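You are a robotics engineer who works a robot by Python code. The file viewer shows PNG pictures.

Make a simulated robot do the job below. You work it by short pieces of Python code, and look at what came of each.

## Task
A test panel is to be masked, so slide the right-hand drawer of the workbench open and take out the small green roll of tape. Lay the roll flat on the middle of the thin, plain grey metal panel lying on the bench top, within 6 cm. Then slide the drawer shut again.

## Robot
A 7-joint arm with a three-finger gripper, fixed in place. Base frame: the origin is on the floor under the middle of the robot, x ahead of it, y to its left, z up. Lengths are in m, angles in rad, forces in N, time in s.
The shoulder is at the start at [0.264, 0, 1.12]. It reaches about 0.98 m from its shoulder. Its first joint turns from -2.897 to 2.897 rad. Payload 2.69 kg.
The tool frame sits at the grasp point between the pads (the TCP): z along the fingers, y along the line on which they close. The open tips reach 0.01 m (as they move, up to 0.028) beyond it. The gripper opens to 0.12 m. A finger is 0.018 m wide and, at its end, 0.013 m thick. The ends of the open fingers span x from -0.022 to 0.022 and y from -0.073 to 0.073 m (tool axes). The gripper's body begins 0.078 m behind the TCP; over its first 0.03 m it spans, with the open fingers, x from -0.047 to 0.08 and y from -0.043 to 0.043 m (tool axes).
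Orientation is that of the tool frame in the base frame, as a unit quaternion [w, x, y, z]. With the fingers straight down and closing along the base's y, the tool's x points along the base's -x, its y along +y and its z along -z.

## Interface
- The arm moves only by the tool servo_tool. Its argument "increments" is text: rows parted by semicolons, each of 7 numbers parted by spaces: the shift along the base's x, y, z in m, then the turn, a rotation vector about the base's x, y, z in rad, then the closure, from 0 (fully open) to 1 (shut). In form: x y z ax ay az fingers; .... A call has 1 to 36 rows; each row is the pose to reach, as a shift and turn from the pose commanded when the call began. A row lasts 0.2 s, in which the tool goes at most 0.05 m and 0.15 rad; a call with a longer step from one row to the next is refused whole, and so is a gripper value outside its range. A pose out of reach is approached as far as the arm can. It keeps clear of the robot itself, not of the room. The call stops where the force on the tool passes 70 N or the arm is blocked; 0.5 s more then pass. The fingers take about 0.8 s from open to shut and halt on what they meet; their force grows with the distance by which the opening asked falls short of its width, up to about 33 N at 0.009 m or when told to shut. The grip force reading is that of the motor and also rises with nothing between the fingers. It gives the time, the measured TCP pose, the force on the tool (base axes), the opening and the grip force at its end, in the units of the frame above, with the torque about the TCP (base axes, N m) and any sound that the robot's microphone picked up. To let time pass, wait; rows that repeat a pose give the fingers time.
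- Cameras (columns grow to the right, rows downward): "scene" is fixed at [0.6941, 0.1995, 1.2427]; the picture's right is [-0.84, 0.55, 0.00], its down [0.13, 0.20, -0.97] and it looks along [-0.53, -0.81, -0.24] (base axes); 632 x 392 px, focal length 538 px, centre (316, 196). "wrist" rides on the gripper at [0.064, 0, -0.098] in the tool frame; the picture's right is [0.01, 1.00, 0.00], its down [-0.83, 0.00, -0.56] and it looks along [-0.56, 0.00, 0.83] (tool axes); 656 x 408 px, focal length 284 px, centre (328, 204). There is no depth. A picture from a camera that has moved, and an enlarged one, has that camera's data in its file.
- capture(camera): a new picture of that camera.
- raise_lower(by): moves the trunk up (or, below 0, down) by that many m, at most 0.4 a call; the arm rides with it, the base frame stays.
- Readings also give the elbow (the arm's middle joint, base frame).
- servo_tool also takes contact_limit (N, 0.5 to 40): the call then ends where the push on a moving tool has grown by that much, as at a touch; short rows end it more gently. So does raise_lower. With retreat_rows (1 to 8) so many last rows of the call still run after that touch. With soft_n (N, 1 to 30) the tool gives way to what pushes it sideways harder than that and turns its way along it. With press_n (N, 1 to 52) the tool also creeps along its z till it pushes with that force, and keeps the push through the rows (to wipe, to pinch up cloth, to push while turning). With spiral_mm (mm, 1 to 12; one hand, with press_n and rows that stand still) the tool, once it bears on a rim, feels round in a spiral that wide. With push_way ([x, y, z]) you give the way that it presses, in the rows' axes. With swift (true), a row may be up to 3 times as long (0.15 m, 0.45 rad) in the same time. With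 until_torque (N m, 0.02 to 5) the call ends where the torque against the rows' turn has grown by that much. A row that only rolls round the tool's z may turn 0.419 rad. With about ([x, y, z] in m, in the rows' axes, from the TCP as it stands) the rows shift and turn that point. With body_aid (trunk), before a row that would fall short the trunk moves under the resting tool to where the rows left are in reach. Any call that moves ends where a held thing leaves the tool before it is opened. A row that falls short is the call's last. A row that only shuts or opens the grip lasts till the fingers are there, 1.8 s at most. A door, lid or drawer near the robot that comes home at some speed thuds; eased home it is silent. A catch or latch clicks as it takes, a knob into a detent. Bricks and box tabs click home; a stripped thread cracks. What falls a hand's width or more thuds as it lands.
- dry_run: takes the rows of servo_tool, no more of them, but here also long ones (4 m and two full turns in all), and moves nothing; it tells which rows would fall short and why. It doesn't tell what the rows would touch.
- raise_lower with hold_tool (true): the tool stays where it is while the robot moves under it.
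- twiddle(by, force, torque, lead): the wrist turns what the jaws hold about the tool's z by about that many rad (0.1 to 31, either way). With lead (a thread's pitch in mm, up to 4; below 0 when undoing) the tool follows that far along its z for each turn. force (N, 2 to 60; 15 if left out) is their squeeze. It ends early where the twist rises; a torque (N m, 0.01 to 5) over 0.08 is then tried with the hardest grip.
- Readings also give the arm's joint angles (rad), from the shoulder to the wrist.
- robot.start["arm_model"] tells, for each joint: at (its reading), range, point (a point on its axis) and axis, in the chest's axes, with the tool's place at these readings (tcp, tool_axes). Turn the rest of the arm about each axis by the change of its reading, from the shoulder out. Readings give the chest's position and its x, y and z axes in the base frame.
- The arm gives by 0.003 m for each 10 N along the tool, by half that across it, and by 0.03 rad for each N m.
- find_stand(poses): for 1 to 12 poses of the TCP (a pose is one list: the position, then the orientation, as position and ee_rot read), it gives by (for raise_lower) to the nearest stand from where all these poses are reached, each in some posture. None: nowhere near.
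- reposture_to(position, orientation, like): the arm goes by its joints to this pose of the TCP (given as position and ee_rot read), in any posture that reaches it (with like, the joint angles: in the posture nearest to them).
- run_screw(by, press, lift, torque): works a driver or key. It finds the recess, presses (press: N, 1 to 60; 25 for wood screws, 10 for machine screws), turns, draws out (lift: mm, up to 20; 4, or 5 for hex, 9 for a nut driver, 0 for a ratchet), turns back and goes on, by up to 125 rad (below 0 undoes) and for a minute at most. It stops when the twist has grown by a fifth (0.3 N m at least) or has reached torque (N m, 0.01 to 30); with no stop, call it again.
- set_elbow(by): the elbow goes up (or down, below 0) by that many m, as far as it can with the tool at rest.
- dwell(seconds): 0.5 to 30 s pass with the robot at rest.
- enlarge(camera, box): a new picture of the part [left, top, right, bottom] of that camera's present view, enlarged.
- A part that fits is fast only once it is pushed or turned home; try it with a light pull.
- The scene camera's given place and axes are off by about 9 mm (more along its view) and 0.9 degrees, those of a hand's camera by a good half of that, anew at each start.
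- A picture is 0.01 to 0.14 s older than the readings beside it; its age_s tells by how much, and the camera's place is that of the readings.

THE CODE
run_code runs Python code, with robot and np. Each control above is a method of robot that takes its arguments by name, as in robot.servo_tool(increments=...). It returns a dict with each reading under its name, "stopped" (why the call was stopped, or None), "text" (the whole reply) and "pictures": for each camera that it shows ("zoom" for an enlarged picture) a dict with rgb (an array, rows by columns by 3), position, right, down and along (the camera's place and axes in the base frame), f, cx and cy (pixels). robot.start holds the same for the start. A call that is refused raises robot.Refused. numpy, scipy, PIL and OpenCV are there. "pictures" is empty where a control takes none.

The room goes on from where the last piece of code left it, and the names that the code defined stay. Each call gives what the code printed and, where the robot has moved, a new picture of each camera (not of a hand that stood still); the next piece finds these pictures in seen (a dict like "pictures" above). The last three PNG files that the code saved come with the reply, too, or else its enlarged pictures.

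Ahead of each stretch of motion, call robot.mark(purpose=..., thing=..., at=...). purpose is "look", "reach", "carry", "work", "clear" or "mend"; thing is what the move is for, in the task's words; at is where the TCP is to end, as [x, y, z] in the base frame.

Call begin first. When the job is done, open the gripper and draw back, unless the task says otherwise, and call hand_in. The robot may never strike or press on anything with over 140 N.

Request:
begin()

```text
The code runs in /workdir/runs/start0.
t: 0.0
position: [0.1879, -0.383, 1.1122]
ee_rot: [0.0, 0.0, 1.0, 0.0]
wrist_force: [-0.6, -0.3, -0.1]
ft_torque: [-0.02, 0.0, 0.0]
grip_width: 0.1201
gripper_force: 0.1
joint angles: [1.522, 0.103, -0.262, 2.047, 0.031, 0.995, -1.799]
elbow: [0.2545, -0.0786, 1.5078]
trunk travel left (down, up): [-0.417, 0.169]
chest position: [0.2634, -0.0008, 1.1188]
chest axes: [[1.0, 0.0002, -0.0004], [-0.0002, 1.0, 0.0004], [0.0004, -0.0004, 1.0]]
at 0 s; pictures: scene, wrist
```

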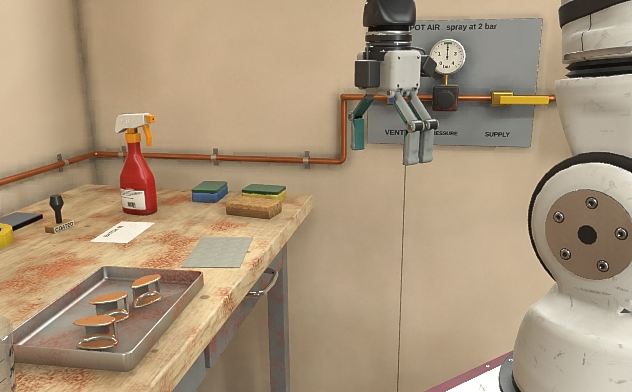

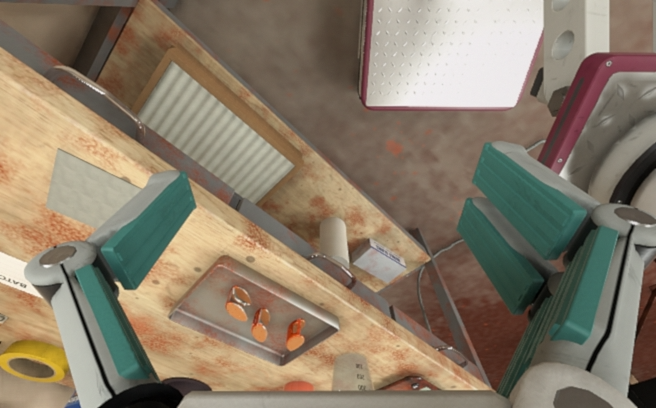

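```python
import pprint
for k,v in robot.start.items():
    if k!='pictures': print(k, v)
for c,p in robot.start['pictures'].items():
    print(c,{k:v for k,v in p.items() if k!='rgb'})
from PIL import Image
for c,p in robot.start['pictures'].items():
    Image.fromarray(p['rgb']).resize((p['rgb'].shape[1]*2,p['rgb'].shape[0]*2),Image.LANCZOS).save(f'{c}0.png')
```

```text
stopped None
text t: 0.0
position: [0.1879, -0.383, 1.1122]
ee_rot: [0.0, 0.0, 1.0, 0.0]
wrist_force: [-0.6, -0.3, -0.1]
ft_torque: [-0.02, 0.0, 0.0]
grip_width: 0.1201
gripper_force: 0.1
joint angles: [1.522, 0.103, -0.262, 2.047, 0.031, 0.995, -1.799]
elbow: [0.2545, -0.0786, 1.5078]
trunk travel left (down, up): [-0.417, 0.169]
chest position: [0.2634, -0.0008, 1.1188]
chest axes: [[1.0, 0.0002, -0.0004], [-0.0002, 1.0, 0.0004], [0.0004, -0.0004, 1.0]]
t 0.0
position [0.1879, -0.383, 1.1122]
ee_rot [0.0, 0.0, 1.0, 0.0]
wrist_force [-0.6, -0.3, -0.1]
ft_torque [-0.02, 0.0, 0.0]
grip_width 0.1201
gripper_force 0.1
joint angles [1.522, 0.103, -0.262, 2.047, 0.031, 0.995, -1.799]
elbow [0.2545, -0.0786, 1.5078]
trunk travel left (down, up) [-0.417, 0.169]
chest position [0.2634, -0.0008, 1.1188]
chest axes [[1.0, 0.0002, -0.0004], [-0.0002, 1.0, 0.0004], [0.0004, -0.0004, 1.0]]
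arm_model {'at': [1.52175, 0.10228, -0.26215, 2.04797, 0.03142, 0.99519, -1.79996], 'range': [[-2.86234, 2.86234], [-1.46608, 2.05949], [-2.56563, 2.56563], [0.03491, 2.56563], [-2.86234, 2.86234], [-2.00713, 2.00713], [-3.00197, 3.00197]], 'point': [[-0.0004, 0.0004, -0.1565], [-0.0005, 0.0005, 0.0014], [0.0, -0.0115, 0.1184], [-0.0069, -0.0768, 0.3877], [-0.0316, -0.1884, 0.3595], [-0.0766, -0.3817, 0.2308], [-0.0766, -0.3817, 0.1608]], 'axis': [[0.0004, -0.0004, -1.0], [0.9988, 0.049, 0.0004], [0.0046, -0.1015, 0.9948], [0.9773, -0.2101, -0.0259], [-0.1901, -0.8172, -0.5441], [0.9739, -0.2269, 0.0004], [0.0003, -0.0005, -1.0]], 'slides': [False, False, False, False, False, False, False], 'tcp': [-0.0765, -0.3818, -0.0046], 'tool_axes': [[-1.0, -0.0003, -0.0003], [-0.0003, 1.0, -0.0005], [0.0003, -0.0005, -1.0]]}
scene {'position': array([0.6941, 0.1995, 1.2427]), 'right': array([-0.8374,  0.5466,  0.    ]), 'down': array([ 0.1295,  0.1983, -0.9715]), 'along': array([-0.531 , -0.8136, -0.2368]), 'f': 538.5, 'cx': 316.0, 'cy': 196.0, 'age_s': 0.116}
wrist {'position': array([ 0.123 , -0.3832,  1.2112]), 'right': array([-4.7e-03,  1.0e+00, -2.0e-04]), 'down': array([0.8309, 0.004 , 0.5564]), 'along': array([ 0.5564,  0.0024, -0.8309]), 'f': 284.2, 'cx': 328.0, 'cy': 204.0, 'age_s': 0.112}
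at 0 s; pictures: scene0.png, wrist0.png
```

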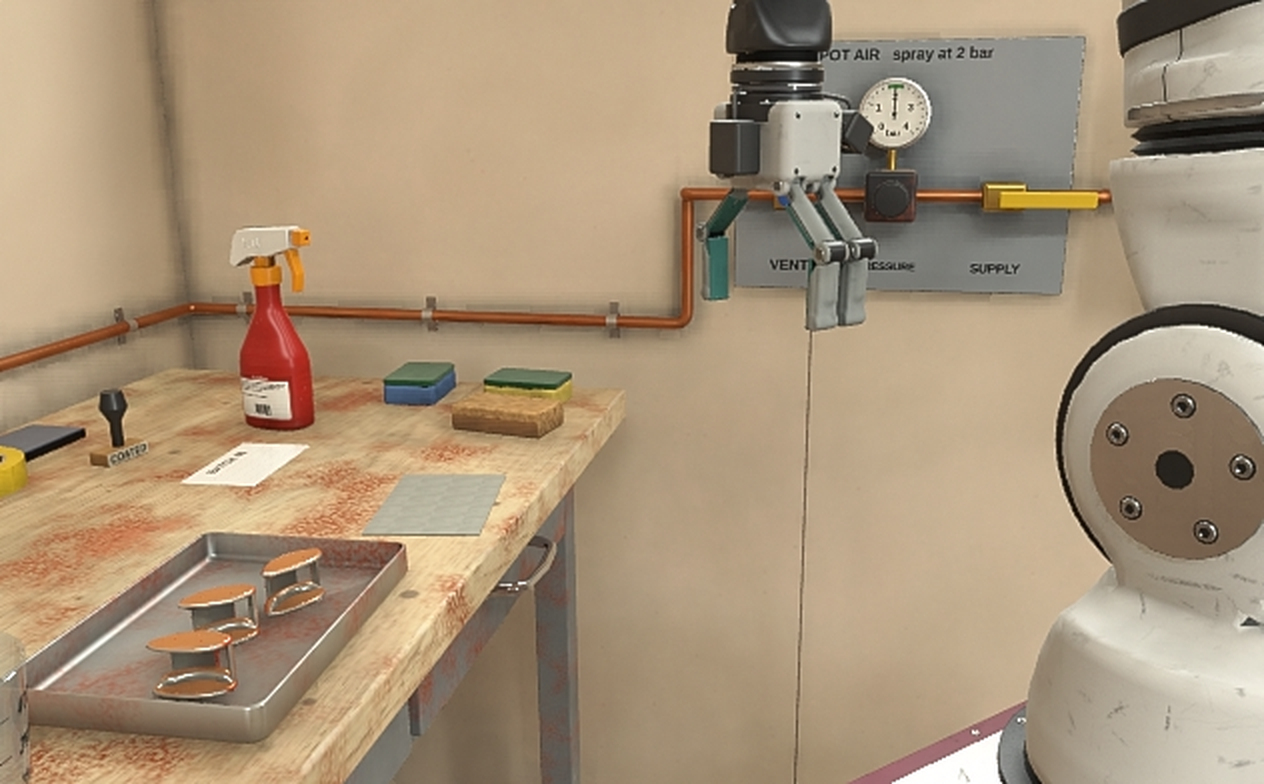

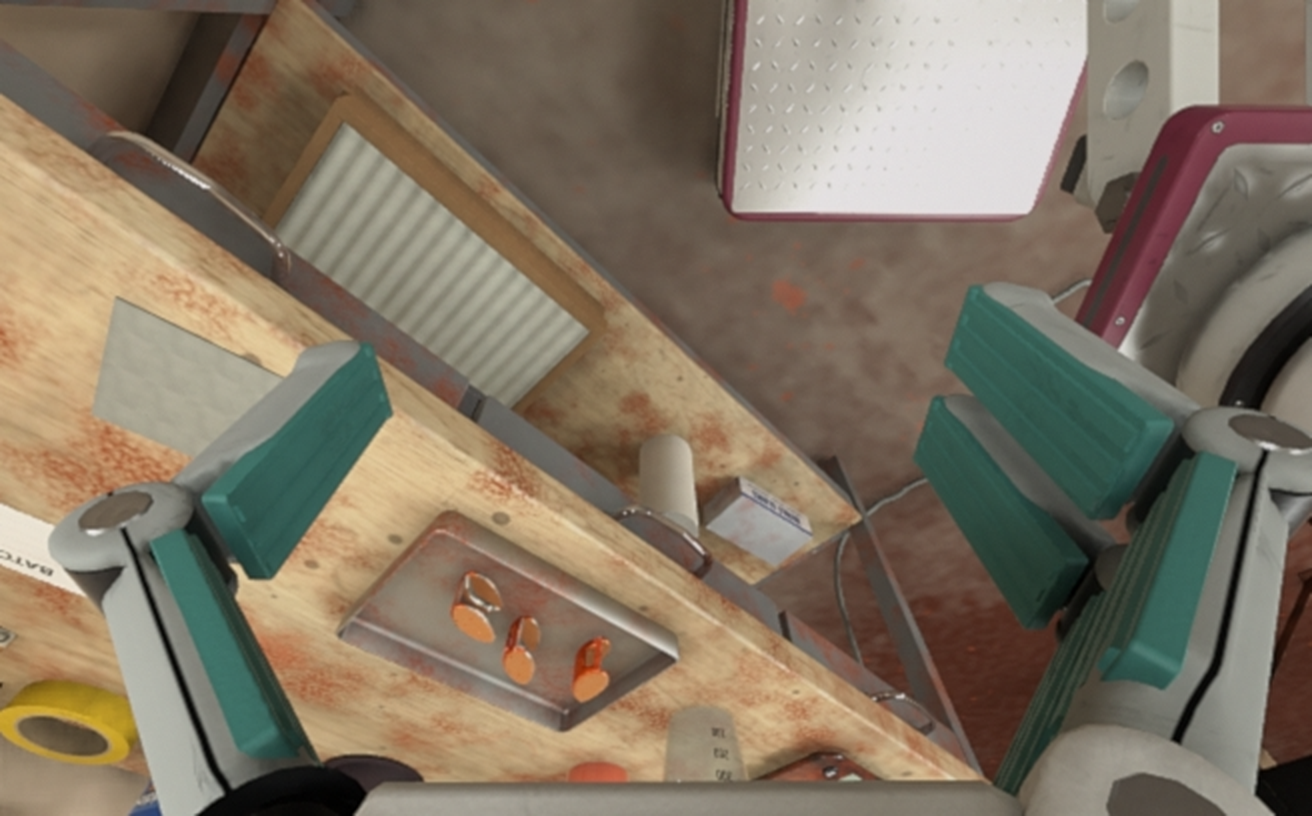

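```python
S0=robot.start['pictures']['scene']; W0=robot.start['pictures']['wrist']
z1=robot.enlarge(camera='scene',box=[170,190,330,330])['pictures']['zoom']
z2=robot.enlarge(camera='wrist',box=[20,40,200,240])['pictures']['zoom']
z3=robot.enlarge(camera='scene',box=[220,240,310,320])['pictures']['zoom']
for z in (z1,z2,z3): print({k:(v if k!='rgb' else v.shape) for k,v in z.items()})
```

```text
{'position': array([0.6941, 0.1995, 1.2427]), 'right': array([-0.8374,  0.5466,  0.    ]), 'down': array([ 0.1295,  0.1983, -0.9715]), 'along': array([-0.531 , -0.8136, -0.2368]), 'f': 1507.8, 'cx': 500.8, 'cy': 16.8, 'age_s': 0.116, 'rgb': (392, 632, 3)}
{'position': array([ 0.123 , -0.3832,  1.2112]), 'right': array([-4.7e-03,  1.0e+00, -2.0e-04]), 'down': array([0.8309, 0.004 , 0.5564]), 'along': array([ 0.5564,  0.0024, -0.8309]), 'f': 579.7, 'cx': 669.1, 'cy': 334.6, 'age_s': 0.112, 'rgb': (408, 656, 3)}
{'position': array([0.6941, 0.1995, 1.2427]), 'right': array([-0.8374,  0.5466,  0.    ]), 'down': array([ 0.1295,  0.1983, -0.9715]), 'along': array([-0.531 , -0.8136, -0.2368]), 'f': 2638.7, 'cx': 565.9, 'cy': -215.6, 'age_s': 0.116, 'rgb': (392, 632, 3)}
at 0 s; pictures: 002_zoom.png, 003_zoom.png, 004_zoom.png
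```

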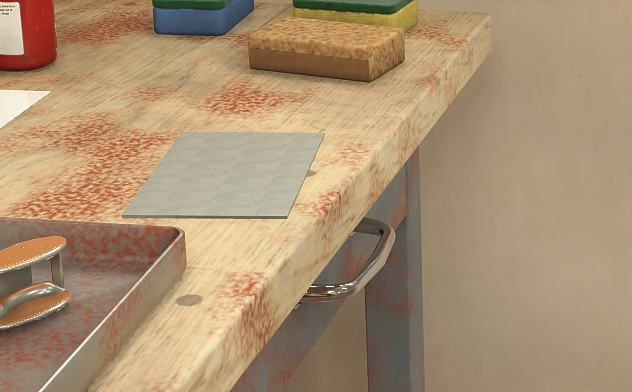

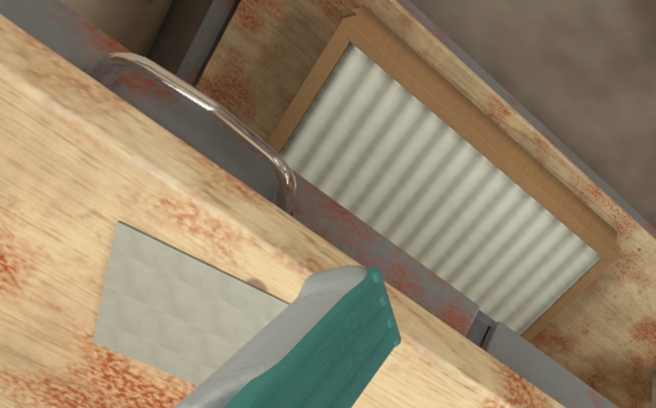

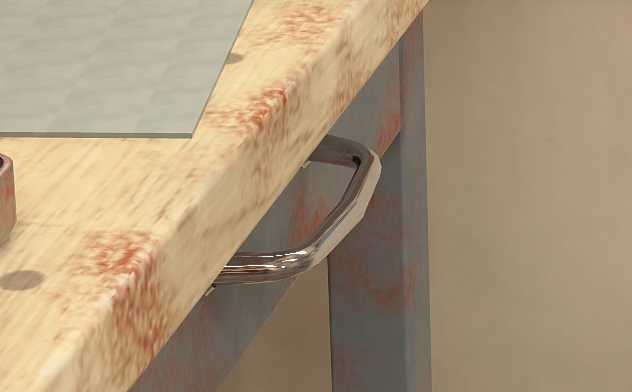

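```python
def ray(p,u,v):
    d=np.array(p['along'])+np.array(p['right'])*(u-p['cx'])/p['f']+np.array(p['down'])*(v-p['cy'])/p['f']
    return np.array(p['position']),d/np.linalg.norm(d)
def tri(*rs):
    A=np.zeros((3,3));b=np.zeros(3)
    for o,d in rs:
        M=np.eye(3)-np.outer(d,d);A+=M;b+=M@o
    x=np.linalg.solve(A,b)
    return x,[round(float(np.linalg.norm(np.cross(x-o,d))),4) for o,d in rs]
def onz(p,u,v,z):
    o,d=ray(p,u,v);return o+d*(z-o[2])/d[2]
def proj(p,x):
    r=np.array(x)-p['position'];a=r@p['along']
    return np.array([p['cx']+p['f']*(r@p['right'])/a,p['cy']+p['f']*(r@p['down'])/a])
np.set_printoptions(precision=4,suppress=True)
print('panel far front',tri(ray(z1,324,133),ray(z2,119,222)))
print('panel far back',tri(ray(z1,183,132),ray(z2,94,340)))
print('knot1',tri(ray(z1,311,173),ray(z2,257,284)))
print('knot2',tri(ray(z1,189,300),ray(W0,501/2,518/2)))
print('tray corner far front',tri(ray(z1,182,231),ray(W0,450/2,511/2)))
print('tray corner far back',tri(ray(S0,208/2,533/2),ray(W0,338/2,634/2)))
print('tray corner near front',tri(ray(S0,258/2,708/2),ray(W0,679/2,657/2)))
print('handle far bend',tri(ray(z3,368,162),ray(z2,135,60)))
print('handle near bend',tri(ray(z3,298,264),ray(z2,285,172)))
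```

```text
panel far front (array([ 0.2538, -0.689 ,  0.9159]), [0.0064, 0.0064])
panel far back (array([ 0.3334, -0.7474,  0.9145]), [0.0062, 0.0062])
knot1 (array([ 0.2933, -0.6297,  0.913 ]), [0.0057, 0.0057])
knot2 (array([ 0.4288, -0.4994,  0.9089]), [0.0046, 0.0046])
tray corner far front (array([ 0.4132, -0.5331,  0.9269]), [0.0119, 0.0119])
tray corner far back (array([ 0.5373, -0.6427,  0.9324]), [0.0047, 0.0047])
tray corner near front (array([ 0.5716, -0.3633,  0.9285]), [0.0035, 0.0035])
handle far bend (array([ 0.1874, -0.7206,  0.8186]), [0.0066, 0.0066])
handle near bend (array([ 0.2576, -0.653 ,  0.8155]), [0.0048, 0.0048])
at 0 s; pictures: none, as the robot has not moved
```

```python
z4=robot.enlarge(camera='wrist',box=[30,50,170,150])['pictures']['zoom']
z5=robot.enlarge(camera='wrist',box=[200,170,520,400])['pictures']['zoom']
for z in (z4,z5): print({k:(v if k!='rgb' else v.shape) for k,v in z.items()})
# lower front edge of top (wrist)
for zz in (0.87,):
    a=onz(W0,0,93/2,zz);b=onz(W0,980/2,775/2,zz);print(a,b,np.degrees(np.arctan2(*(b-a)[[1,0]])))
a=onz(S0,624/2,391/2,0.912);b=onz(S0,280/2,784/2,0.912);print(a,b,np.degrees(np.arctan2(*(b-a)[[1,0]])))
a=onz(S0,624/2,391/2,0.912);b=onz(S0,165/2,370/2,0.912);print(a,b,np.degrees(np.arctan2(*(b-a)[[1,0]])))
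a=onz(W0,310/2,0,0.2);b=onz(W0,860/2,515/2,0.2);print(a,b,np.degrees(np.arctan2(*(b-a)[[1,0]])))
```

```text
{'position': array([ 0.123 , -0.3832,  1.2112]), 'right': array([-0.0047,  1.    , -0.0002]), 'down': array([0.8309, 0.004 , 0.5564]), 'along': array([ 0.5564,  0.0024, -0.8309]), 'f': 1159.4, 'cx': 1258.2, 'cy': 628.3, 'age_s': 0.112, 'rgb': (408, 656, 3)}
{'position': array([ 0.123 , -0.3832,  1.2112]), 'right': array([-0.0047,  1.    , -0.0002]), 'down': array([0.8309, 0.004 , 0.5564]), 'along': array([ 0.5564,  0.0024, -0.8309]), 'f': 504.1, 'cx': 271.2, 'cy': 60.3, 'age_s': 0.112, 'rgb': (408, 656, 3)}
[ 0.1534 -0.7289  0.87  ] [0.9115 0.0327 0.87  ] 45.12846016756926
[-0.0417 -0.947   0.912 ] [ 0.5764 -0.3159  0.912 ] 45.597986435828965
[-0.0417 -0.947   0.912 ] [ 0.4342 -1.4081  0.912 ] -44.094217100012514
[ 0.0925 -0.884   0.2   ] [1.1132 0.1209 0.2   ] 44.55217024719234
at 0 s; pictures: 005_zoom.png, 006_zoom.png
```

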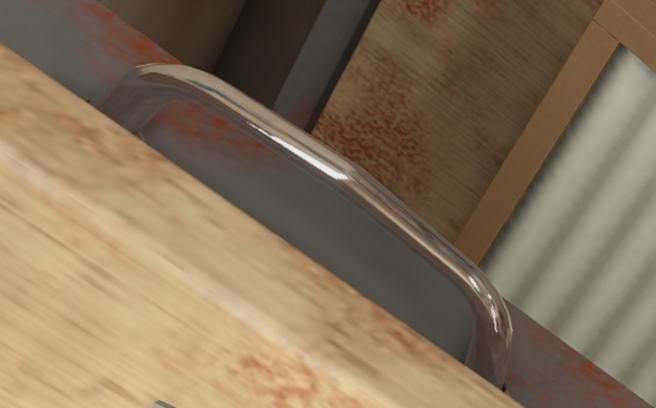

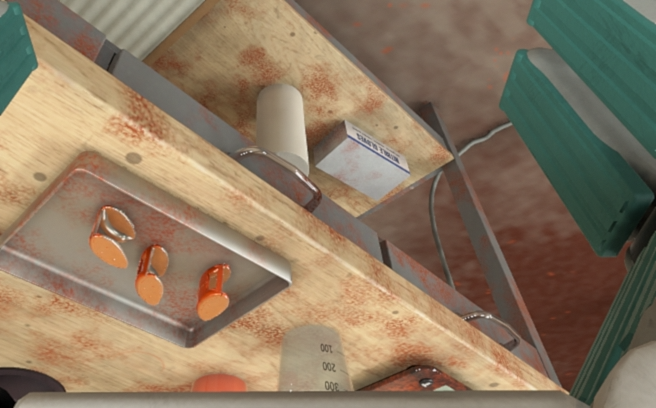

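```python
from scipy.spatial.transform import Rotation as Rot, Slerp
ang=np.radians(45.0)
U=np.array([np.cos(ang),np.sin(ang),0]);N=np.array([-np.sin(ang),np.cos(ang),0]);Z=np.array([0,0,1.])
def B(u,n,z): return U*u+N*n+Z*z
def toB(p): p=np.array(p);return np.array([p@U,p@N,p[2]])
def q2R(q): return Rot.from_quat([q[1],q[2],q[3],q[0]])
def R2q(R): q=R.as_quat();return [float(q[3]),float(q[0]),float(q[1]),float(q[2])]
def Rtilt(th,s=1):
    th=np.radians(th);z=-N*np.cos(th)-Z*np.sin(th);x=-U*s;y=np.cross(z,x)
    return Rot.from_matrix(np.c_[x,y,z])
cmd={'p':np.array(robot.start['position']),'R':q2R(robot.start['ee_rot']),'g':0.0}
def rows(poses):
    out=[]
    for p,R,g in poses:
        d=np.array(p)-cmd['p'];r=(R*cmd['R'].inv()).as_rotvec()
        out.append(' '.join(f'{v:.5f}' for v in [*d,*r,g]))
    return '; '.join(out)
for th in (0,10,20):
    R=Rtilt(th)
    ps=[(B(-0.328,-0.543,0.83),R,0.6),(B(-0.328,-0.643,0.817),R,0.6)]+[(B(-0.328,-0.643+d,0.817),R,0.6) for d in (0.1,0.15,0.2,0.25,0.3,0.35)]
    print(th,robot.dry_run(increments=rows(ps))['text'])
```

```text
0 would fall short: row 1, 2 (row 1: joint 1, 7 at its end (1 is at the shoulder); short by 0.183 m and 0.873 rad; another posture of the arm reaches the last pose; with body_aid the robot looks for a place from which the rows are in reach)
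10 would fall short: row 1, 2, 3, 4, 5, 6, 7, 8 (row 1: joint 1, 7 at its end (1 is at the shoulder); short by 0.13 m and 0.576 rad; another posture of the arm reaches the last pose; with body_aid the robot looks for a place from which the rows are in reach)
20 would fall short: row 1, 3, 4, 5, 6, 7, 8 (row 1: joint 1, 7 at its end (1 is at the shoulder); short by 0.023 m and 0.105 rad; another posture of the arm reaches the last pose; with body_aid the robot looks for a place from which the rows are in reach)
at 0 s; pictures: scene, wrist
```

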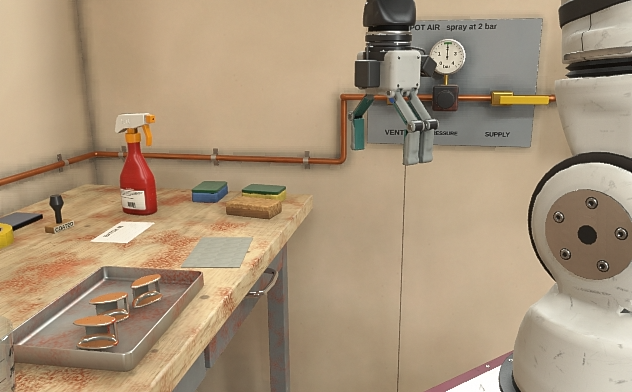

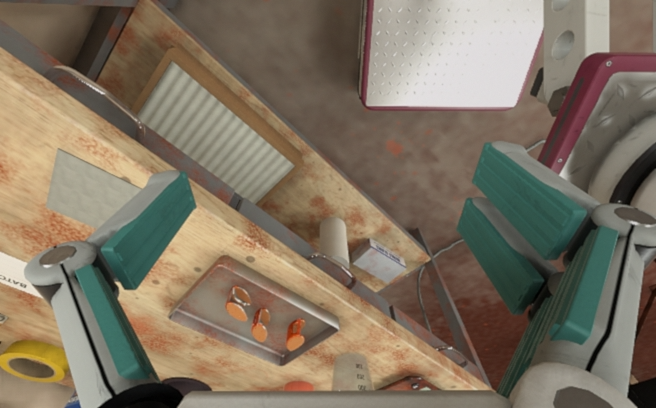

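```python
AM=robot.start['arm_model']
q0=np.array(AM['at']);RNG=np.array(AM['range']);PT=np.array(AM['point']);AX=np.array(AM['axis']);AX/=np.linalg.norm(AX,axis=1)[:,None]
CH=np.array(robot.start['chest position'])
def fk(q,ch=None):
    ch=CH if ch is None else ch
    R=np.eye(3);t=np.zeros(3);pts=[]
    for i in range(7):
        pts.append(R@PT[i]+t+ch)
        Ri=Rot.from_rotvec(AX[i]*(q[i]-q0[i])).as_matrix()
        t=t+R@(PT[i]-Ri@PT[i]);R=R@Ri
    return R@np.array(AM['tcp'])+t+ch,R@np.array(AM['tool_axes']).T,np.array(pts)
from scipy.optimize import least_squares
def ik(p,R,qi,ch=None,w=0.002):
    Rm=R.as_matrix()
    def f(q):
        a,b,_=fk(q,ch)
        return np.r_[a-p,0.3*Rot.from_matrix(b@Rm.T).as_rotvec(),w*(q-qi)]
    s=least_squares(f,np.clip(qi,RNG[:,0]+1e-3,RNG[:,1]-1e-3),bounds=(RNG[:,0],RNG[:,1]))
    return s.x,np.linalg.norm(s.fun[:6])
for s in (1,-1):
  for th in (0,10,20,30):
    R=Rtilt(th,s)
    ps=[(B(-0.328,-0.543,0.83),R,0.6),(B(-0.328,-0.643,0.817),R,0.6)]+[(B(-0.328,-0.643+d,0.817),R,0.6) for d in (0.1,0.15,0.2,0.25,0.3,0.35)]
    print(s,th,robot.dry_run(increments=rows(ps))['text'])
    print('   stand',robot.find_stand(poses=[[*map(float,p),*R2q(R)] for p,R,g in ps])['text'])
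```

```text
1 0 would fall short: row 1, 2 (row 1: joint 1, 7 at its end (1 is at the shoulder); short by 0.183 m and 0.873 rad; another posture of the arm reaches the last pose; with body_aid the robot looks for a place from which the rows are in reach)
   stand by: -0.1
1 10 would fall short: row 1, 2, 3, 4, 5, 6, 7, 8 (row 1: joint 1, 7 at its end (1 is at the shoulder); short by 0.13 m and 0.576 rad; another posture of the arm reaches the last pose; with body_aid the robot looks for a place from which the rows are in reach)
   stand by: 0.0
1 20 would fall short: row 1, 3, 4, 5, 6, 7, 8 (row 1: joint 1, 7 at its end (1 is at the shoulder); short by 0.023 m and 0.105 rad; another posture of the arm reaches the last pose; with body_aid the robot looks for a place from which the rows are in reach)
   stand by: 0.0
1 30 would fall short: row 4, 5, 6, 7, 8 (row 4: joint 1, 7 at its end (1 is at the shoulder); short by 0.012 m and 0.0 rad; another posture of the arm reaches the last pose; with body_aid the robot looks for a place from which the rows are in reach)
   stand by: 0.0
-1 0 every row is in reach
   stand by: -0.1
-1 10 every row is in reach
   stand by: 0.0
-1 20 every row is in reach
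   stand by: 0.0
-1 30 every row is in reach
   stand by: 0.0
at 0 s; pictures: scene, wrist
```

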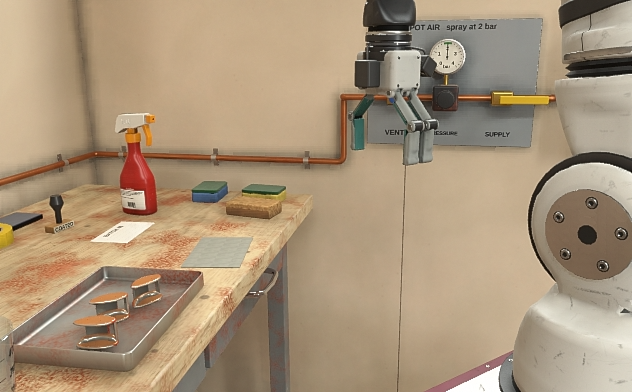

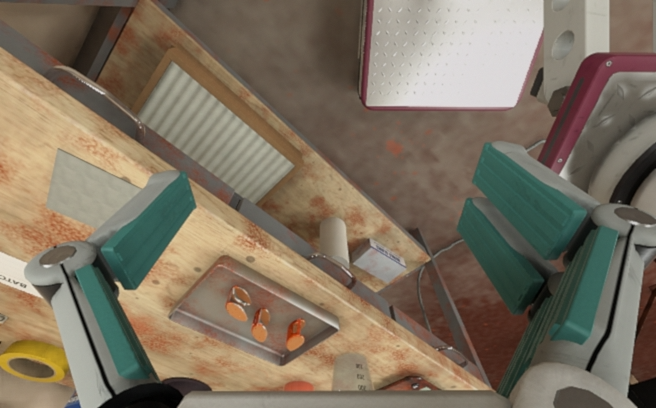

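```python
def line(p0,R0,g0,p1,R1,g1,n=None,vmax=0.04,wmax=0.13):
    p0=np.array(p0);p1=np.array(p1)
    L=np.linalg.norm(p1-p0);rv=(R1*R0.inv()).as_rotvec();A=np.linalg.norm(rv)
    if n is None: n=int(np.ceil(max(L/vmax,A/wmax)))+2
    w=np.minimum(1,np.minimum(np.arange(1,n+1),np.arange(n,0,-1))/3.0);s=np.cumsum(w)/w.sum()
    return [(p0+(p1-p0)*t,Rot.from_rotvec(rv*t)*R0,g0+(g1-g0)*t) for t in s]
def sim(ps,q,every=3,ch=None):
    for i,(p,R,g) in enumerate(ps):
        q,e=ik(p,R,q,ch)
        if i%every==0 or i==len(ps)-1:
            pts=fk(q,ch)[2]
            print(i,'tcpB',toB(p).round(3),'q',q.round(2),'e%.4f'%e,'elbow',pts[3].round(2),'wrist',pts[5].round(2))
    return q
R=Rtilt(12,-1)
ps=line(cmd['p'],cmd['R'],0,B(-0.328,-0.543,0.838),R,0.6)
q=sim(ps,q0)
q=sim(line(B(-0.328,-0.543,0.838),R,0.6,B(-0.328,-0.643,0.817),R,0.6),q)
q=sim(line(B(-0.328,-0.643,0.817),R,0.6,B(-0.328,-0.243,0.817),R,0.6),q,2)
print(len(ps))
```

```text
0 tcpB [-0.141 -0.406  1.108] q [ 1.53  0.13 -0.27  2.04  0.07  1.   -1.8 ] e0.0000 elbow [ 0.26 -0.09  1.5 ] wrist [ 0.18 -0.39  1.34]
3 tcpB [-0.166 -0.425  1.071] q [ 1.65  0.32 -0.27  1.93  0.33  1.08 -1.81] e0.0000 elbow [ 0.24 -0.16  1.48] wrist [ 0.13 -0.43  1.3 ]
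6 tcpB [-0.195 -0.445  1.03 ] q [ 1.78  0.51 -0.25  1.82  0.59  1.18 -1.76] e0.0000 elbow [ 0.21 -0.22  1.44] wrist [ 0.07 -0.46  1.24]
9 tcpB [-0.223 -0.466  0.989] q [ 1.9   0.7  -0.21  1.73  0.83  1.26 -1.67] e0.0000 elbow [ 0.17 -0.26  1.4 ] wrist [ 0.02 -0.48  1.16]
12 tcpB [-0.252 -0.487  0.948] q [ 1.99  0.87 -0.16  1.66  1.05  1.31 -1.55] e0.0000 elbow [ 0.12 -0.29  1.34] wrist [-0.02 -0.48  1.09]
15 tcpB [-0.28  -0.508  0.907] q [ 2.07  1.02 -0.09  1.62  1.29  1.31 -1.43] e0.0000 elbow [ 0.09 -0.31  1.29] wrist [-0.03 -0.47  1.01]
18 tcpB [-0.309 -0.529  0.865] q [ 2.13  1.17 -0.    1.59  1.53  1.28 -1.32] e0.0000 elbow [ 0.06 -0.32  1.24] wrist [-0.03 -0.46  0.93]
21 tcpB [-0.328 -0.543  0.838] q [ 2.16  1.26  0.06  1.57  1.69  1.25 -1.26] e0.0000 elbow [ 0.05 -0.32  1.21] wrist [-0.01 -0.45  0.89]
0 tcpB [-0.328 -0.554  0.836] q [ 2.14  1.26  0.07  1.56  1.71  1.24 -1.26] e0.0000 elbow [ 0.06 -0.33  1.2 ] wrist [-0.   -0.46  0.88]
3 tcpB [-0.328 -0.632  0.819] q [ 2.04  1.34  0.12  1.42  1.78  1.14 -1.22] e0.0000 elbow [ 0.09 -0.35  1.17] wrist [ 0.05 -0.52  0.87]
4 tcpB [-0.328 -0.643  0.817] q [ 2.03  1.35  0.13  1.4   1.79  1.13 -1.21] e0.0000 elbow [ 0.1  -0.35  1.17] wrist [ 0.06 -0.52  0.87]
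0 tcpB [-0.328 -0.63   0.817] q [ 2.04  1.34  0.12  1.42  1.78  1.15 -1.22] e0.0000 elbow [ 0.09 -0.35  1.17] wrist [ 0.05 -0.51  0.87]
2 tcpB [-0.328 -0.563  0.817] q [ 2.13  1.31  0.08  1.51  1.72  1.23 -1.26] e0.0000 elbow [ 0.06 -0.33  1.18] wrist [ 0.   -0.47  0.87]
4 tcpB [-0.328 -0.483  0.817] q [ 2.24  1.29  0.01  1.58  1.63  1.32 -1.29] e0.0000 elbow [ 0.02 -0.31  1.19] wrist [-0.05 -0.41  0.87]
6 tcpB [-0.328 -0.403  0.817] q [ 2.34  1.29 -0.06  1.59  1.53  1.42 -1.31] e0.0000 elbow [-0.01 -0.28  1.19] wrist [-0.11 -0.35  0.87]
8 tcpB [-0.328 -0.323  0.817] q [ 2.44  1.3  -0.13  1.56  1.43  1.52 -1.31] e0.0000 elbow [-0.04 -0.25  1.19] wrist [-0.17 -0.3   0.87]
10 tcpB [-0.328 -0.256  0.817] q [ 2.53  1.33 -0.18  1.5   1.36  1.6  -1.29] e0.0000 elbow [-0.06 -0.22  1.18] wrist [-0.21 -0.25  0.87]
11 tcpB [-0.328 -0.243  0.817] q [ 2.55  1.33 -0.19  1.48  1.34  1.62 -1.29] e0.0000 elbow [-0.06 -0.21  1.18] wrist [-0.22 -0.24  0.87]
22
at 0 s; pictures: none, as the robot has not moved
```

```python
def go(ps,**kw):
    r=robot.servo_tool(increments=rows(ps),**kw)
    if r['stopped'] or 'soft_n' in kw or 'press_n' in kw:
        cmd['p']=np.array(r['position']);cmd['R']=q2R(r['ee_rot'])
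    else:
        cmd['p']=np.array(ps[-1][0]);cmd['R']=ps[-1][1]
    cmd['g']=ps[-1][2]
    print(r['text']);print('B',toB(r['position']),'F_B',toB(r['wrist_force']),'stopped',r['stopped'])
    return r
RH=Rtilt(12,-1)
pre=B(-0.328,-0.543,0.838)
ps=line(cmd['p'],cmd['R'],0,pre,RH,0.6)
print(robot.dry_run(increments=rows(ps))['text'])
robot.mark(purpose='reach',thing='handle of the right-hand drawer',at=[float(v) for v in B(-0.328,-0.643,0.817)])
r=go(ps)
```

```text
every row is in reach
t: 5.0
position: [0.1517, -0.6183, 0.8364]
ee_rot: [0.581, 0.718, 0.3, 0.241]
wrist_force: [-0.4, 0.0, 0.3]
ft_torque: [0.0, -0.01, 0.07]
grip_width: 0.0486
gripper_force: 0.1
joint angles: [2.142, 1.253, 0.037, 1.569, 1.707, 1.269, -1.255]
elbow: [0.0557, -0.3222, 1.2059]
joints allow a turn about the tool's z of: [4.189, -1.745]
trunk travel left (down, up): [-0.417, 0.169]
chest position: [0.2637, -0.0012, 1.1197]
chest axes: [[1.0, 0.0, -0.0002], [0.0, 1.0, 0.001], [0.0002, -0.001, 1.0]]
B [-0.3299 -0.5445  0.8364] F_B [-0.2828  0.2828  0.3   ] stopped None
at 5 s; pictures: scene, wrist
```

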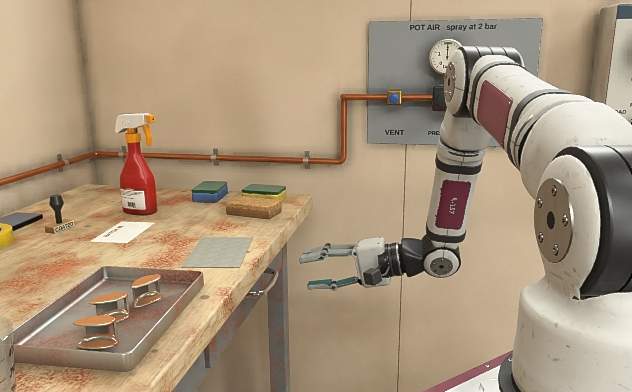

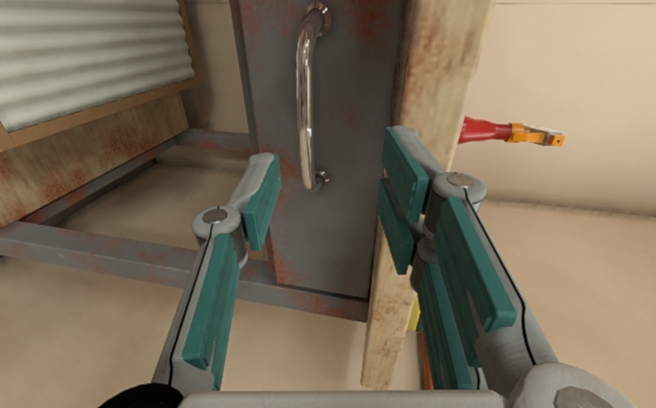

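```python
W1=seen['wrist'];S1=seen['scene']
print({k:v for k,v in W1.items() if k!='rgb'})
z6=robot.enlarge(camera='wrist',box=[200,0,520,200])['pictures']['zoom']
z7=robot.enlarge(camera='scene',box=[230,220,390,320])['pictures']['zoom']
for z in (z6,z7): print({k:(v if k!='rgb' else v.shape) for k,v in z.items()})
```

```text
{'position': array([ 0.1294, -0.5037,  0.8586]), 'right': array([ 0.1542, -0.1426,  0.9777]), 'down': array([-0.9703, -0.2084,  0.1226]), 'along': array([ 0.1864, -0.9676, -0.1705]), 'f': 284.2, 'cx': 328.0, 'cy': 204.0, 'age_s': 0.128}
{'position': array([ 0.1294, -0.5037,  0.8586]), 'right': array([ 0.1542, -0.1426,  0.9777]), 'down': array([-0.9703, -0.2084,  0.1226]), 'along': array([ 0.1864, -0.9676, -0.1705]), 'f': 579.7, 'cx': 262.7, 'cy': 416.2, 'age_s': 0.128, 'rgb': (408, 656, 3)}
{'position': array([0.6941, 0.1995, 1.2427]), 'right': array([-0.8374,  0.5466,  0.    ]), 'down': array([ 0.1295,  0.1983, -0.9715]), 'along': array([-0.531 , -0.8136, -0.2368]), 'f': 2110.9, 'cx': 339.5, 'cy': -94.1, 'age_s': 0.132, 'rgb': (392, 632, 3)}
at 5 s; pictures: 031_zoom.png, 032_zoom.png
```

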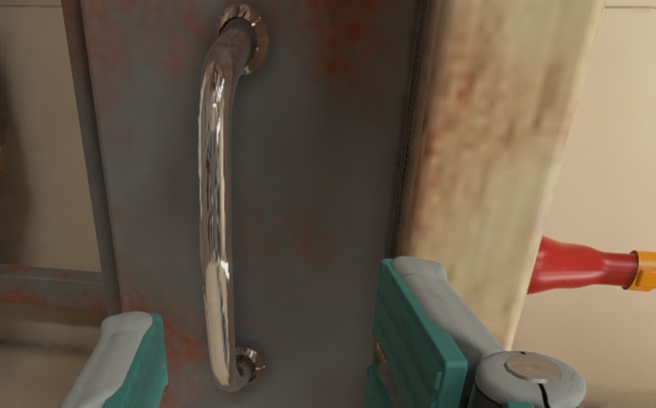

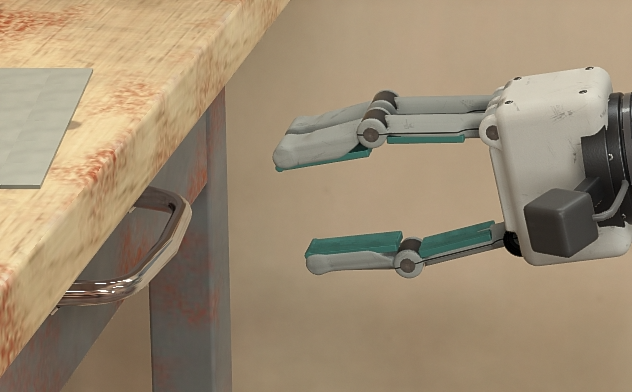

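```python
def tri2(*rs):
    A=np.zeros((2,2));b=np.zeros(2)
    for o,d in rs:
        o=toB(o)[1:];d=toB(d)[1:];d=d/np.linalg.norm(d)
        M=np.eye(2)-np.outer(d,d);A+=M;b+=M@o
    return np.linalg.solve(A,b)
def onn(p,u,v,n):
    o,d=ray(p,u,v);return toB(o+d*(n-o@N)/(d@N))
print('handle mid n,z',tri2(ray(z4,345,182),ray(z6,216,260)))
print('  with scene',tri2(ray(z3,355,208),ray(z6,216,260)))
print('bench lower edge',tri2(ray(z4,300,252),ray(z6,422,130)))
print('bench upper edge',tri2(ray(z4,150,240),ray(z6,566,130)))
print('drawer front lower edge',tri2(ray(z4,130,27),ray(z6,100,150)))
for nm,a,b in [('far bend',(z4,165,78),(z6,222,375)),('near bend',(z4,488,305),(z6,216,80))]:
    x,e=tri(ray(*a),ray(*b));print(nm,toB(x),e)
for n in (-0.68,-0.69):
    print('rosettes',onn(z6,243,40,n),onn(z6,247,366,n))
    print('front corners',onn(W1,277,284,n),onn(W1,368,298,n),onn(z6,410,130,n),onn(z6,100,150,n))
print('bench corner',onn(W1,361,386,-0.63),onn(W1,389,389,-0.63))
print('finger tips in scene',proj(z7,np.array(r['position'])+q2R(r['ee_rot']).apply([0,-0.0243,0.022])),proj(z7,np.array(r['position'])+q2R(r['ee_rot']).apply([0.022,0.0243,0.022])))
```

```text
handle mid n,z [-0.6437  0.8   ]
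  with scene [-0.6571  0.796 ]
bench lower edge [-0.6284  0.8646]
bench upper edge [-0.6253  0.9004]
drawer front lower edge [-0.6867  0.7393]
far bend [-0.3894 -0.6554  0.7971] [0.0022, 0.0022]
near bend [-0.2798 -0.6488  0.8013] [0.0026, 0.0026]
rosettes [-0.267  -0.68    0.8018] [-0.3949 -0.68    0.8023]
front corners [-0.557  -0.68    0.7431] [-0.5526 -0.68    0.8613] [-0.2931 -0.68    0.8622] [-0.3044 -0.68    0.7427]
rosettes [-0.2671 -0.69    0.7993] [-0.4005 -0.69    0.7999]
front corners [-0.5696 -0.69    0.7382] [-0.5649 -0.69    0.8614] [-0.2943 -0.69    0.8623] [-0.3062 -0.69    0.7377]
bench corner [-0.6641 -0.63    0.8665] [-0.6552 -0.63    0.9012]
finger tips in scene [321.8308 282.5696] [291.7003 208.6158]
at 5 s; pictures: none, as the robot has not moved
```

```python
HG=B(-0.332,-0.638,0.8025)
robot.mark(purpose='reach',thing='handle of the right-hand drawer',at=[float(v) for v in HG])
ps=line(cmd['p'],cmd['R'],0.6,HG,RH,0.68,n=7)
ps+=[(HG,RH,0.68),(HG,RH,1.0)]
r=go(ps)
```

```text
t: 7.6
position: [0.2172, -0.6851, 0.7991]
ee_rot: [0.578, 0.72, 0.297, 0.242]
wrist_force: [-0.4, 0.1, -1.0]
mean force: [-0.2, -0.05, -0.24]
ft_torque: [0.03, 0.01, -0.03]
grip_width: 0.0108
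gripper_force: 33.3
joint angles: [2.016, 1.381, 0.096, 1.368, 1.791, 1.152, -1.197]
elbow: [0.1007, -0.3577, 1.1566]
joints allow a turn about the tool's z of: [4.189, -2.269]
trunk travel left (down, up): [-0.417, 0.169]
chest position: [0.2639, -0.0016, 1.1196]
chest axes: [[1.0, 0.0, -0.0003], [0.0, 1.0, 0.0014], [0.0003, -0.0014, 1.0]]
B [-0.3309 -0.638   0.7991] F_B [-0.2121  0.3536 -1.    ] stopped None
at 8 s; pictures: scene, wrist
```

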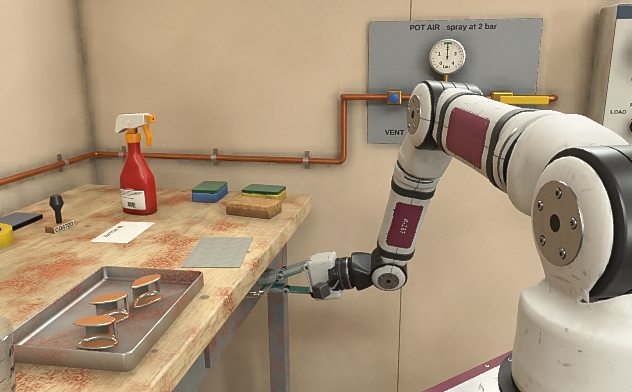

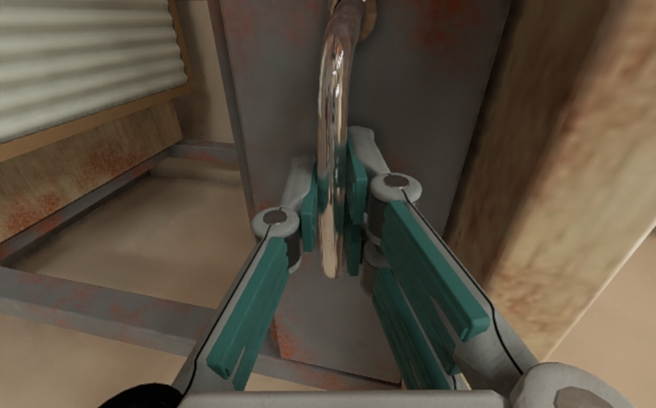

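```python
tgt=cmd['p']+N*0.24
robot.mark(purpose='work',thing='right-hand drawer',at=[float(v) for v in tgt])
ps=line(cmd['p'],cmd['R'],1.0,tgt,cmd['R'],1.0,n=16)
r=go(ps,soft_n=8)
```

```text
t: 11.2
position: [0.0477, -0.5162, 0.7994]
ee_rot: [0.579, 0.72, 0.297, 0.243]
wrist_force: [2.6, -2.3, -7.6]
ft_torque: [0.03, 0.0, -0.05]
grip_width: 0.0108
gripper_force: 32.8
joint angles: [2.328, 1.332, -0.086, 1.548, 1.543, 1.445, -1.302]
elbow: [-0.0058, -0.2837, 1.1759]
joints allow a turn about the tool's z of: [4.189, -1.92]
trunk travel left (down, up): [-0.417, 0.169]
chest position: [0.2638, -0.0015, 1.1197]
chest axes: [[1.0, 0.0, -0.0002], [0.0, 1.0, 0.0012], [0.0002, -0.0012, 1.0]]
B [-0.3313 -0.3987  0.7994] F_B [ 0.2121 -3.4648 -7.6   ] stopped None
at 11 s; pictures: scene, wrist
```

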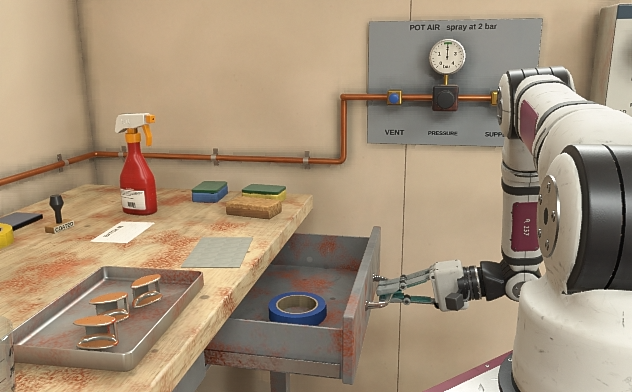

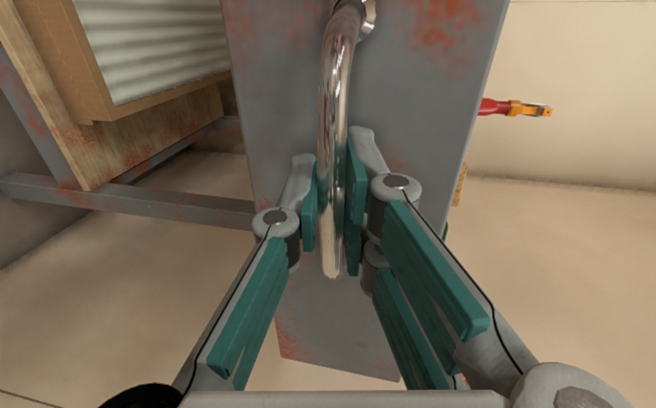

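```python
S2=seen['scene'];W2=seen['wrist']
z8=robot.enlarge(camera='scene',box=[180,220,450,390])['pictures']['zoom']
z9=robot.enlarge(camera='scene',box=[380,300,530,392])['pictures']['zoom']
print('blue',toB(onz(S2,297,304,0.785)))
for nm,px in dict(frontNearTop=(349,318),frontFarTop=(376,227)).items(): print(nm,toB(onz(S2,*px,0.862)), onn(S2,*px,-0.457))
print('side near top',onn(S2,343,331,-0.467),'side near bottom',onn(S2,341,377,-0.467))
print('deck',tri(ray(S0,470,372),ray(W0,361,0)))
for z in (0.72,0.74,0.76): print(z,onz(W0,361,109,z),toB(onz(W0,361,109,z)),onz(S0,440,384,z),onz(S0,500,356,z))
```

```text
blue [-0.3193 -0.5879  0.785 ]
frontNearTop [-0.1271 -0.4571  0.862 ] [-0.1265 -0.457   0.8623]
frontFarTop [-0.6171 -0.4642  0.862 ] [-0.5389 -0.457   0.8858]
side near top [-0.1323 -0.467   0.8362] side near bottom [-0.1177 -0.467   0.7642]
deck (array([ 0.0916, -0.3229,  0.7689]), [0.0251, 0.0251])
0.72 [ 0.2573 -0.3266  0.72  ] [-0.049  -0.4129  0.72  ] [ 0.0782 -0.3618  0.72  ] [-0.0805 -0.3654  0.72  ]
0.74 [ 0.2519 -0.3289  0.74  ] [-0.0545 -0.4107  0.74  ] [ 0.1018 -0.3403  0.74  ] [-0.0508 -0.3438  0.74  ]
0.76 [ 0.2464 -0.3312  0.76  ] [-0.06   -0.4084  0.76  ] [ 0.1254 -0.3188  0.76  ] [-0.0212 -0.3222  0.76  ]
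at 11 s; pictures: 037_zoom.png, 038_zoom.png
```

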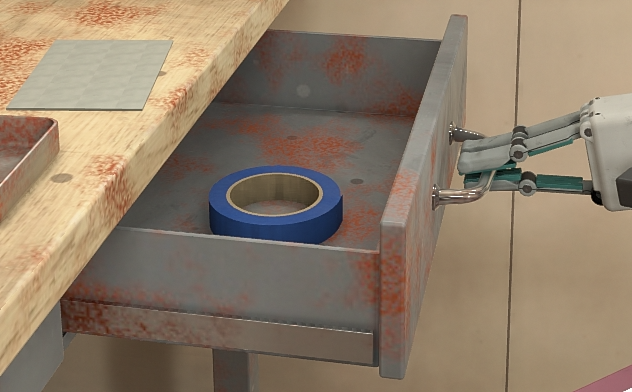

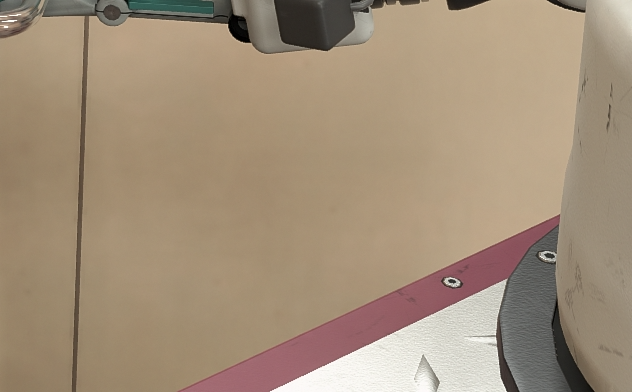

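```python
tgt=cmd['p']+N*0.10-Z*0.001
ps=line(cmd['p'],cmd['R'],1.0,tgt,cmd['R'],1.0,n=10)
print(robot.dry_run(increments=rows(ps))['text'])
robot.mark(purpose='work',thing='right-hand drawer',at=[float(v) for v in tgt])
r=go(ps,soft_n=8,contact_limit=14)
```

```text
every row is in reach
t: 15.7
position: [-0.0228, -0.4448, 0.7996]
ee_rot: [0.582, 0.717, 0.296, 0.243]
wrist_force: [3.3, 0.3, -0.8]
ft_torque: [0.26, -0.01, -0.03]
grip_width: 0.0108
gripper_force: 33.1
joint angles: [2.463, 1.358, -0.166, 1.492, 1.424, 1.571, -1.299]
elbow: [-0.0461, -0.2419, 1.167]
joints allow a turn about the tool's z of: [4.189, -1.745]
trunk travel left (down, up): [-0.417, 0.169]
chest position: [0.2637, -0.001, 1.1197]
chest axes: [[1.0, 0.0, -0.0002], [0.0, 1.0, 0.0008], [0.0002, -0.0008, 1.0]]
B [-0.3306 -0.2984  0.7996] F_B [ 2.5456 -2.1213 -0.8   ] stopped None
at 16 s; pictures: scene, wrist
```

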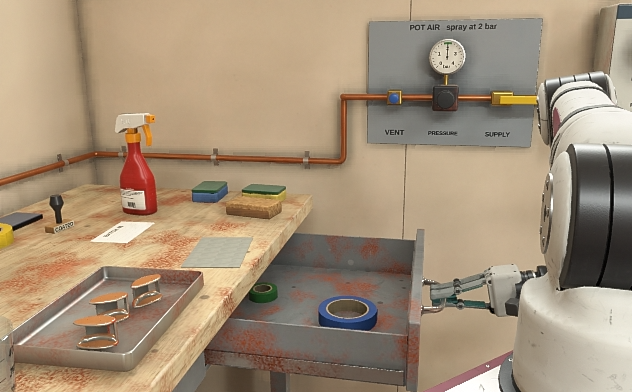

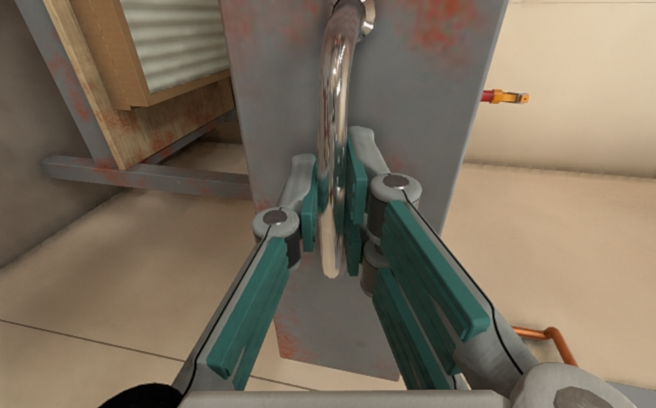

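```python
S3=seen['scene'];W3=seen['wrist'];r3=r
z10=robot.enlarge(camera='scene',box=[220,225,400,337])['pictures']['zoom']
z11=robot.enlarge(camera='scene',box=[390,220,530,392])['pictures']['zoom']
z12=robot.enlarge(camera='scene',box=[215,262,315,324])['pictures']['zoom']
for z in (z10,z11,z12): print({k:(v if k!='rgb' else v.shape) for k,v in z.items() if k in('f','cx','cy')})
for z in (0.77,0.78,0.79): print(toB(onz(S3,262.5,288,z)),toB(onz(S3,348,308,z)))
```

```text
{'f': 1884.8, 'cx': 337.0, 'cy': -101.5}
{'f': 1227.3, 'cx': -12.2, 'cy': -54.7}
{'f': 3403.4, 'cx': 638.3, 'cy': -417.0}
[-0.4135 -0.6886  0.77  ] [-0.3535 -0.4914  0.77  ]
[-0.3914 -0.6814  0.78  ] [-0.3326 -0.4884  0.78  ]
[-0.3693 -0.6743  0.79  ] [-0.3118 -0.4854  0.79  ]
at 16 s; pictures: 042_zoom.png, 043_zoom.png, 044_zoom.png
```

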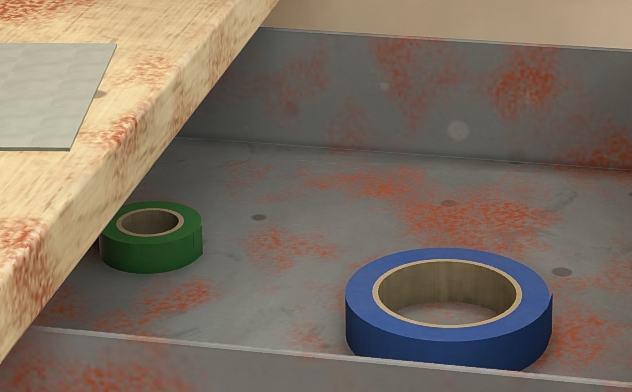

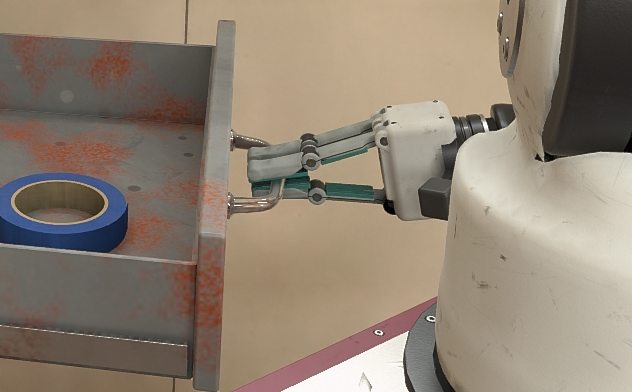

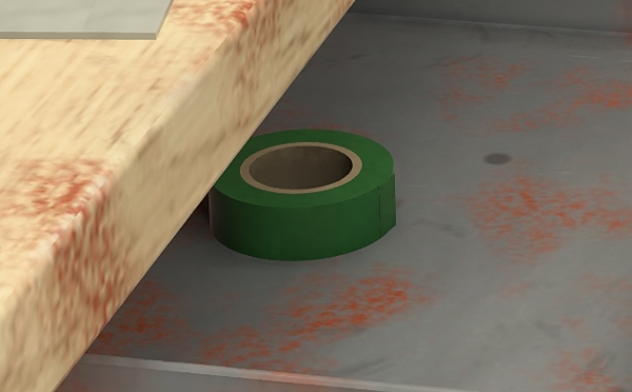

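```python
def adj(p,x):
    R=Rot.from_rotvec(x[3:6]);q=dict(p)
    q['position']=np.array(p['position'])+x[:3]
    for k in('right','down','along'): q[k]=R.apply(p[k])
    return q
obs=[(z1,(324,133),onz(z2,119,222,0.902)),(z1,(183,132),onz(z2,94,340,0.902)),(z1,(311,173),onz(z2,257,284,0.90)),(z1,(189,300),onz(z5,134,158,0.90)),
 (z11,(231,139),B(-0.398,-0.688+0.34,0.80)),(z11,(229,205),B(-0.267,-0.688+0.34,0.80)),(z11,(235,21),B(-0.562,-0.688+0.34,0.862)),(z11,(225,235),B(-0.103,-0.688+0.34,0.862)),
 (z1,(491,13),B(-0.66,-0.627,0.90))]
def f(x):
    e=[(proj(adj(p,x),X)-np.array(px))/p['f']/0.002 for p,px,X in obs]
    return np.r_[np.concatenate(e),x[:3]/0.009,x[3:]/0.015]
s=least_squares(f,np.zeros(6));XS=s.x;print(XS,s.fun.round(1))
for z in (0.76,0.77,0.78):
    c=onz(adj(z12,XS),301,167,z);print(z,toB(c),'dia',np.linalg.norm(onz(adj(z12,XS),396,167,z)-c)*2, 'blue',toB(onz(adj(z10,XS),448,293,z)))
def onu(p,u,v,uu):
    o,d=ray(p,u,v);return toB(o+d*(uu-o@U)/(d@U))
for uu in (-0.535,-0.545,-0.555): print('far wall floor/top',onu(adj(z10,XS),400,153,uu),onu(adj(z10,XS),400,37,uu))
for uu in (-0.11,-0.12,-0.13): print('near wall top/bottom',onu(adj(z11,XS),100,254,uu),onu(adj(z11,XS),100,368,uu))
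ps=line(cmd['p'],cmd['R'],1.0,cmd['p']+N*0.12,cmd['R'],1.0,n=10)
print(robot.dry_run(increments=rows(ps))['text'])
```

```text
[-0.0015 -0.0015 -0.0028  0.0091 -0.0123 -0.0017] [ 0.3  0.  -0.7 -0.1  0.   0.1  0.3 -0.  -0.5  0.7 -0.9  0.9  0.1 -1.4
  0.5 -0.6  0.8  0.6 -0.2 -0.2 -0.3  0.6 -0.8 -0.1]
0.76 [-0.3904 -0.6816  0.76  ] dia 0.06442276358585579 blue [-0.3306 -0.4888  0.76  ]
0.77 [-0.3692 -0.6747  0.77  ] dia 0.06308029964155994 blue [-0.3106 -0.4859  0.77  ]
0.78 [-0.3479 -0.6678  0.78  ] dia 0.06173783569726413 blue [-0.2906 -0.483   0.78  ]
far wall floor/top [-0.535  -0.5519  0.7573] [-0.535  -0.5521  0.8392]
far wall floor/top [-0.545  -0.5536  0.7531] [-0.545  -0.5539  0.8358]
far wall floor/top [-0.555  -0.5554  0.749 ] [-0.555  -0.5556  0.8324]
near wall top/bottom [-0.11   -0.4297  0.8351] [-0.11   -0.4282  0.7491]
near wall top/bottom [-0.12   -0.4308  0.8297] [-0.12   -0.4292  0.7425]
near wall top/bottom [-0.13   -0.4319  0.8242] [-0.13   -0.4303  0.7359]
every row is in reach
at 16 s; pictures: scene, wrist
```

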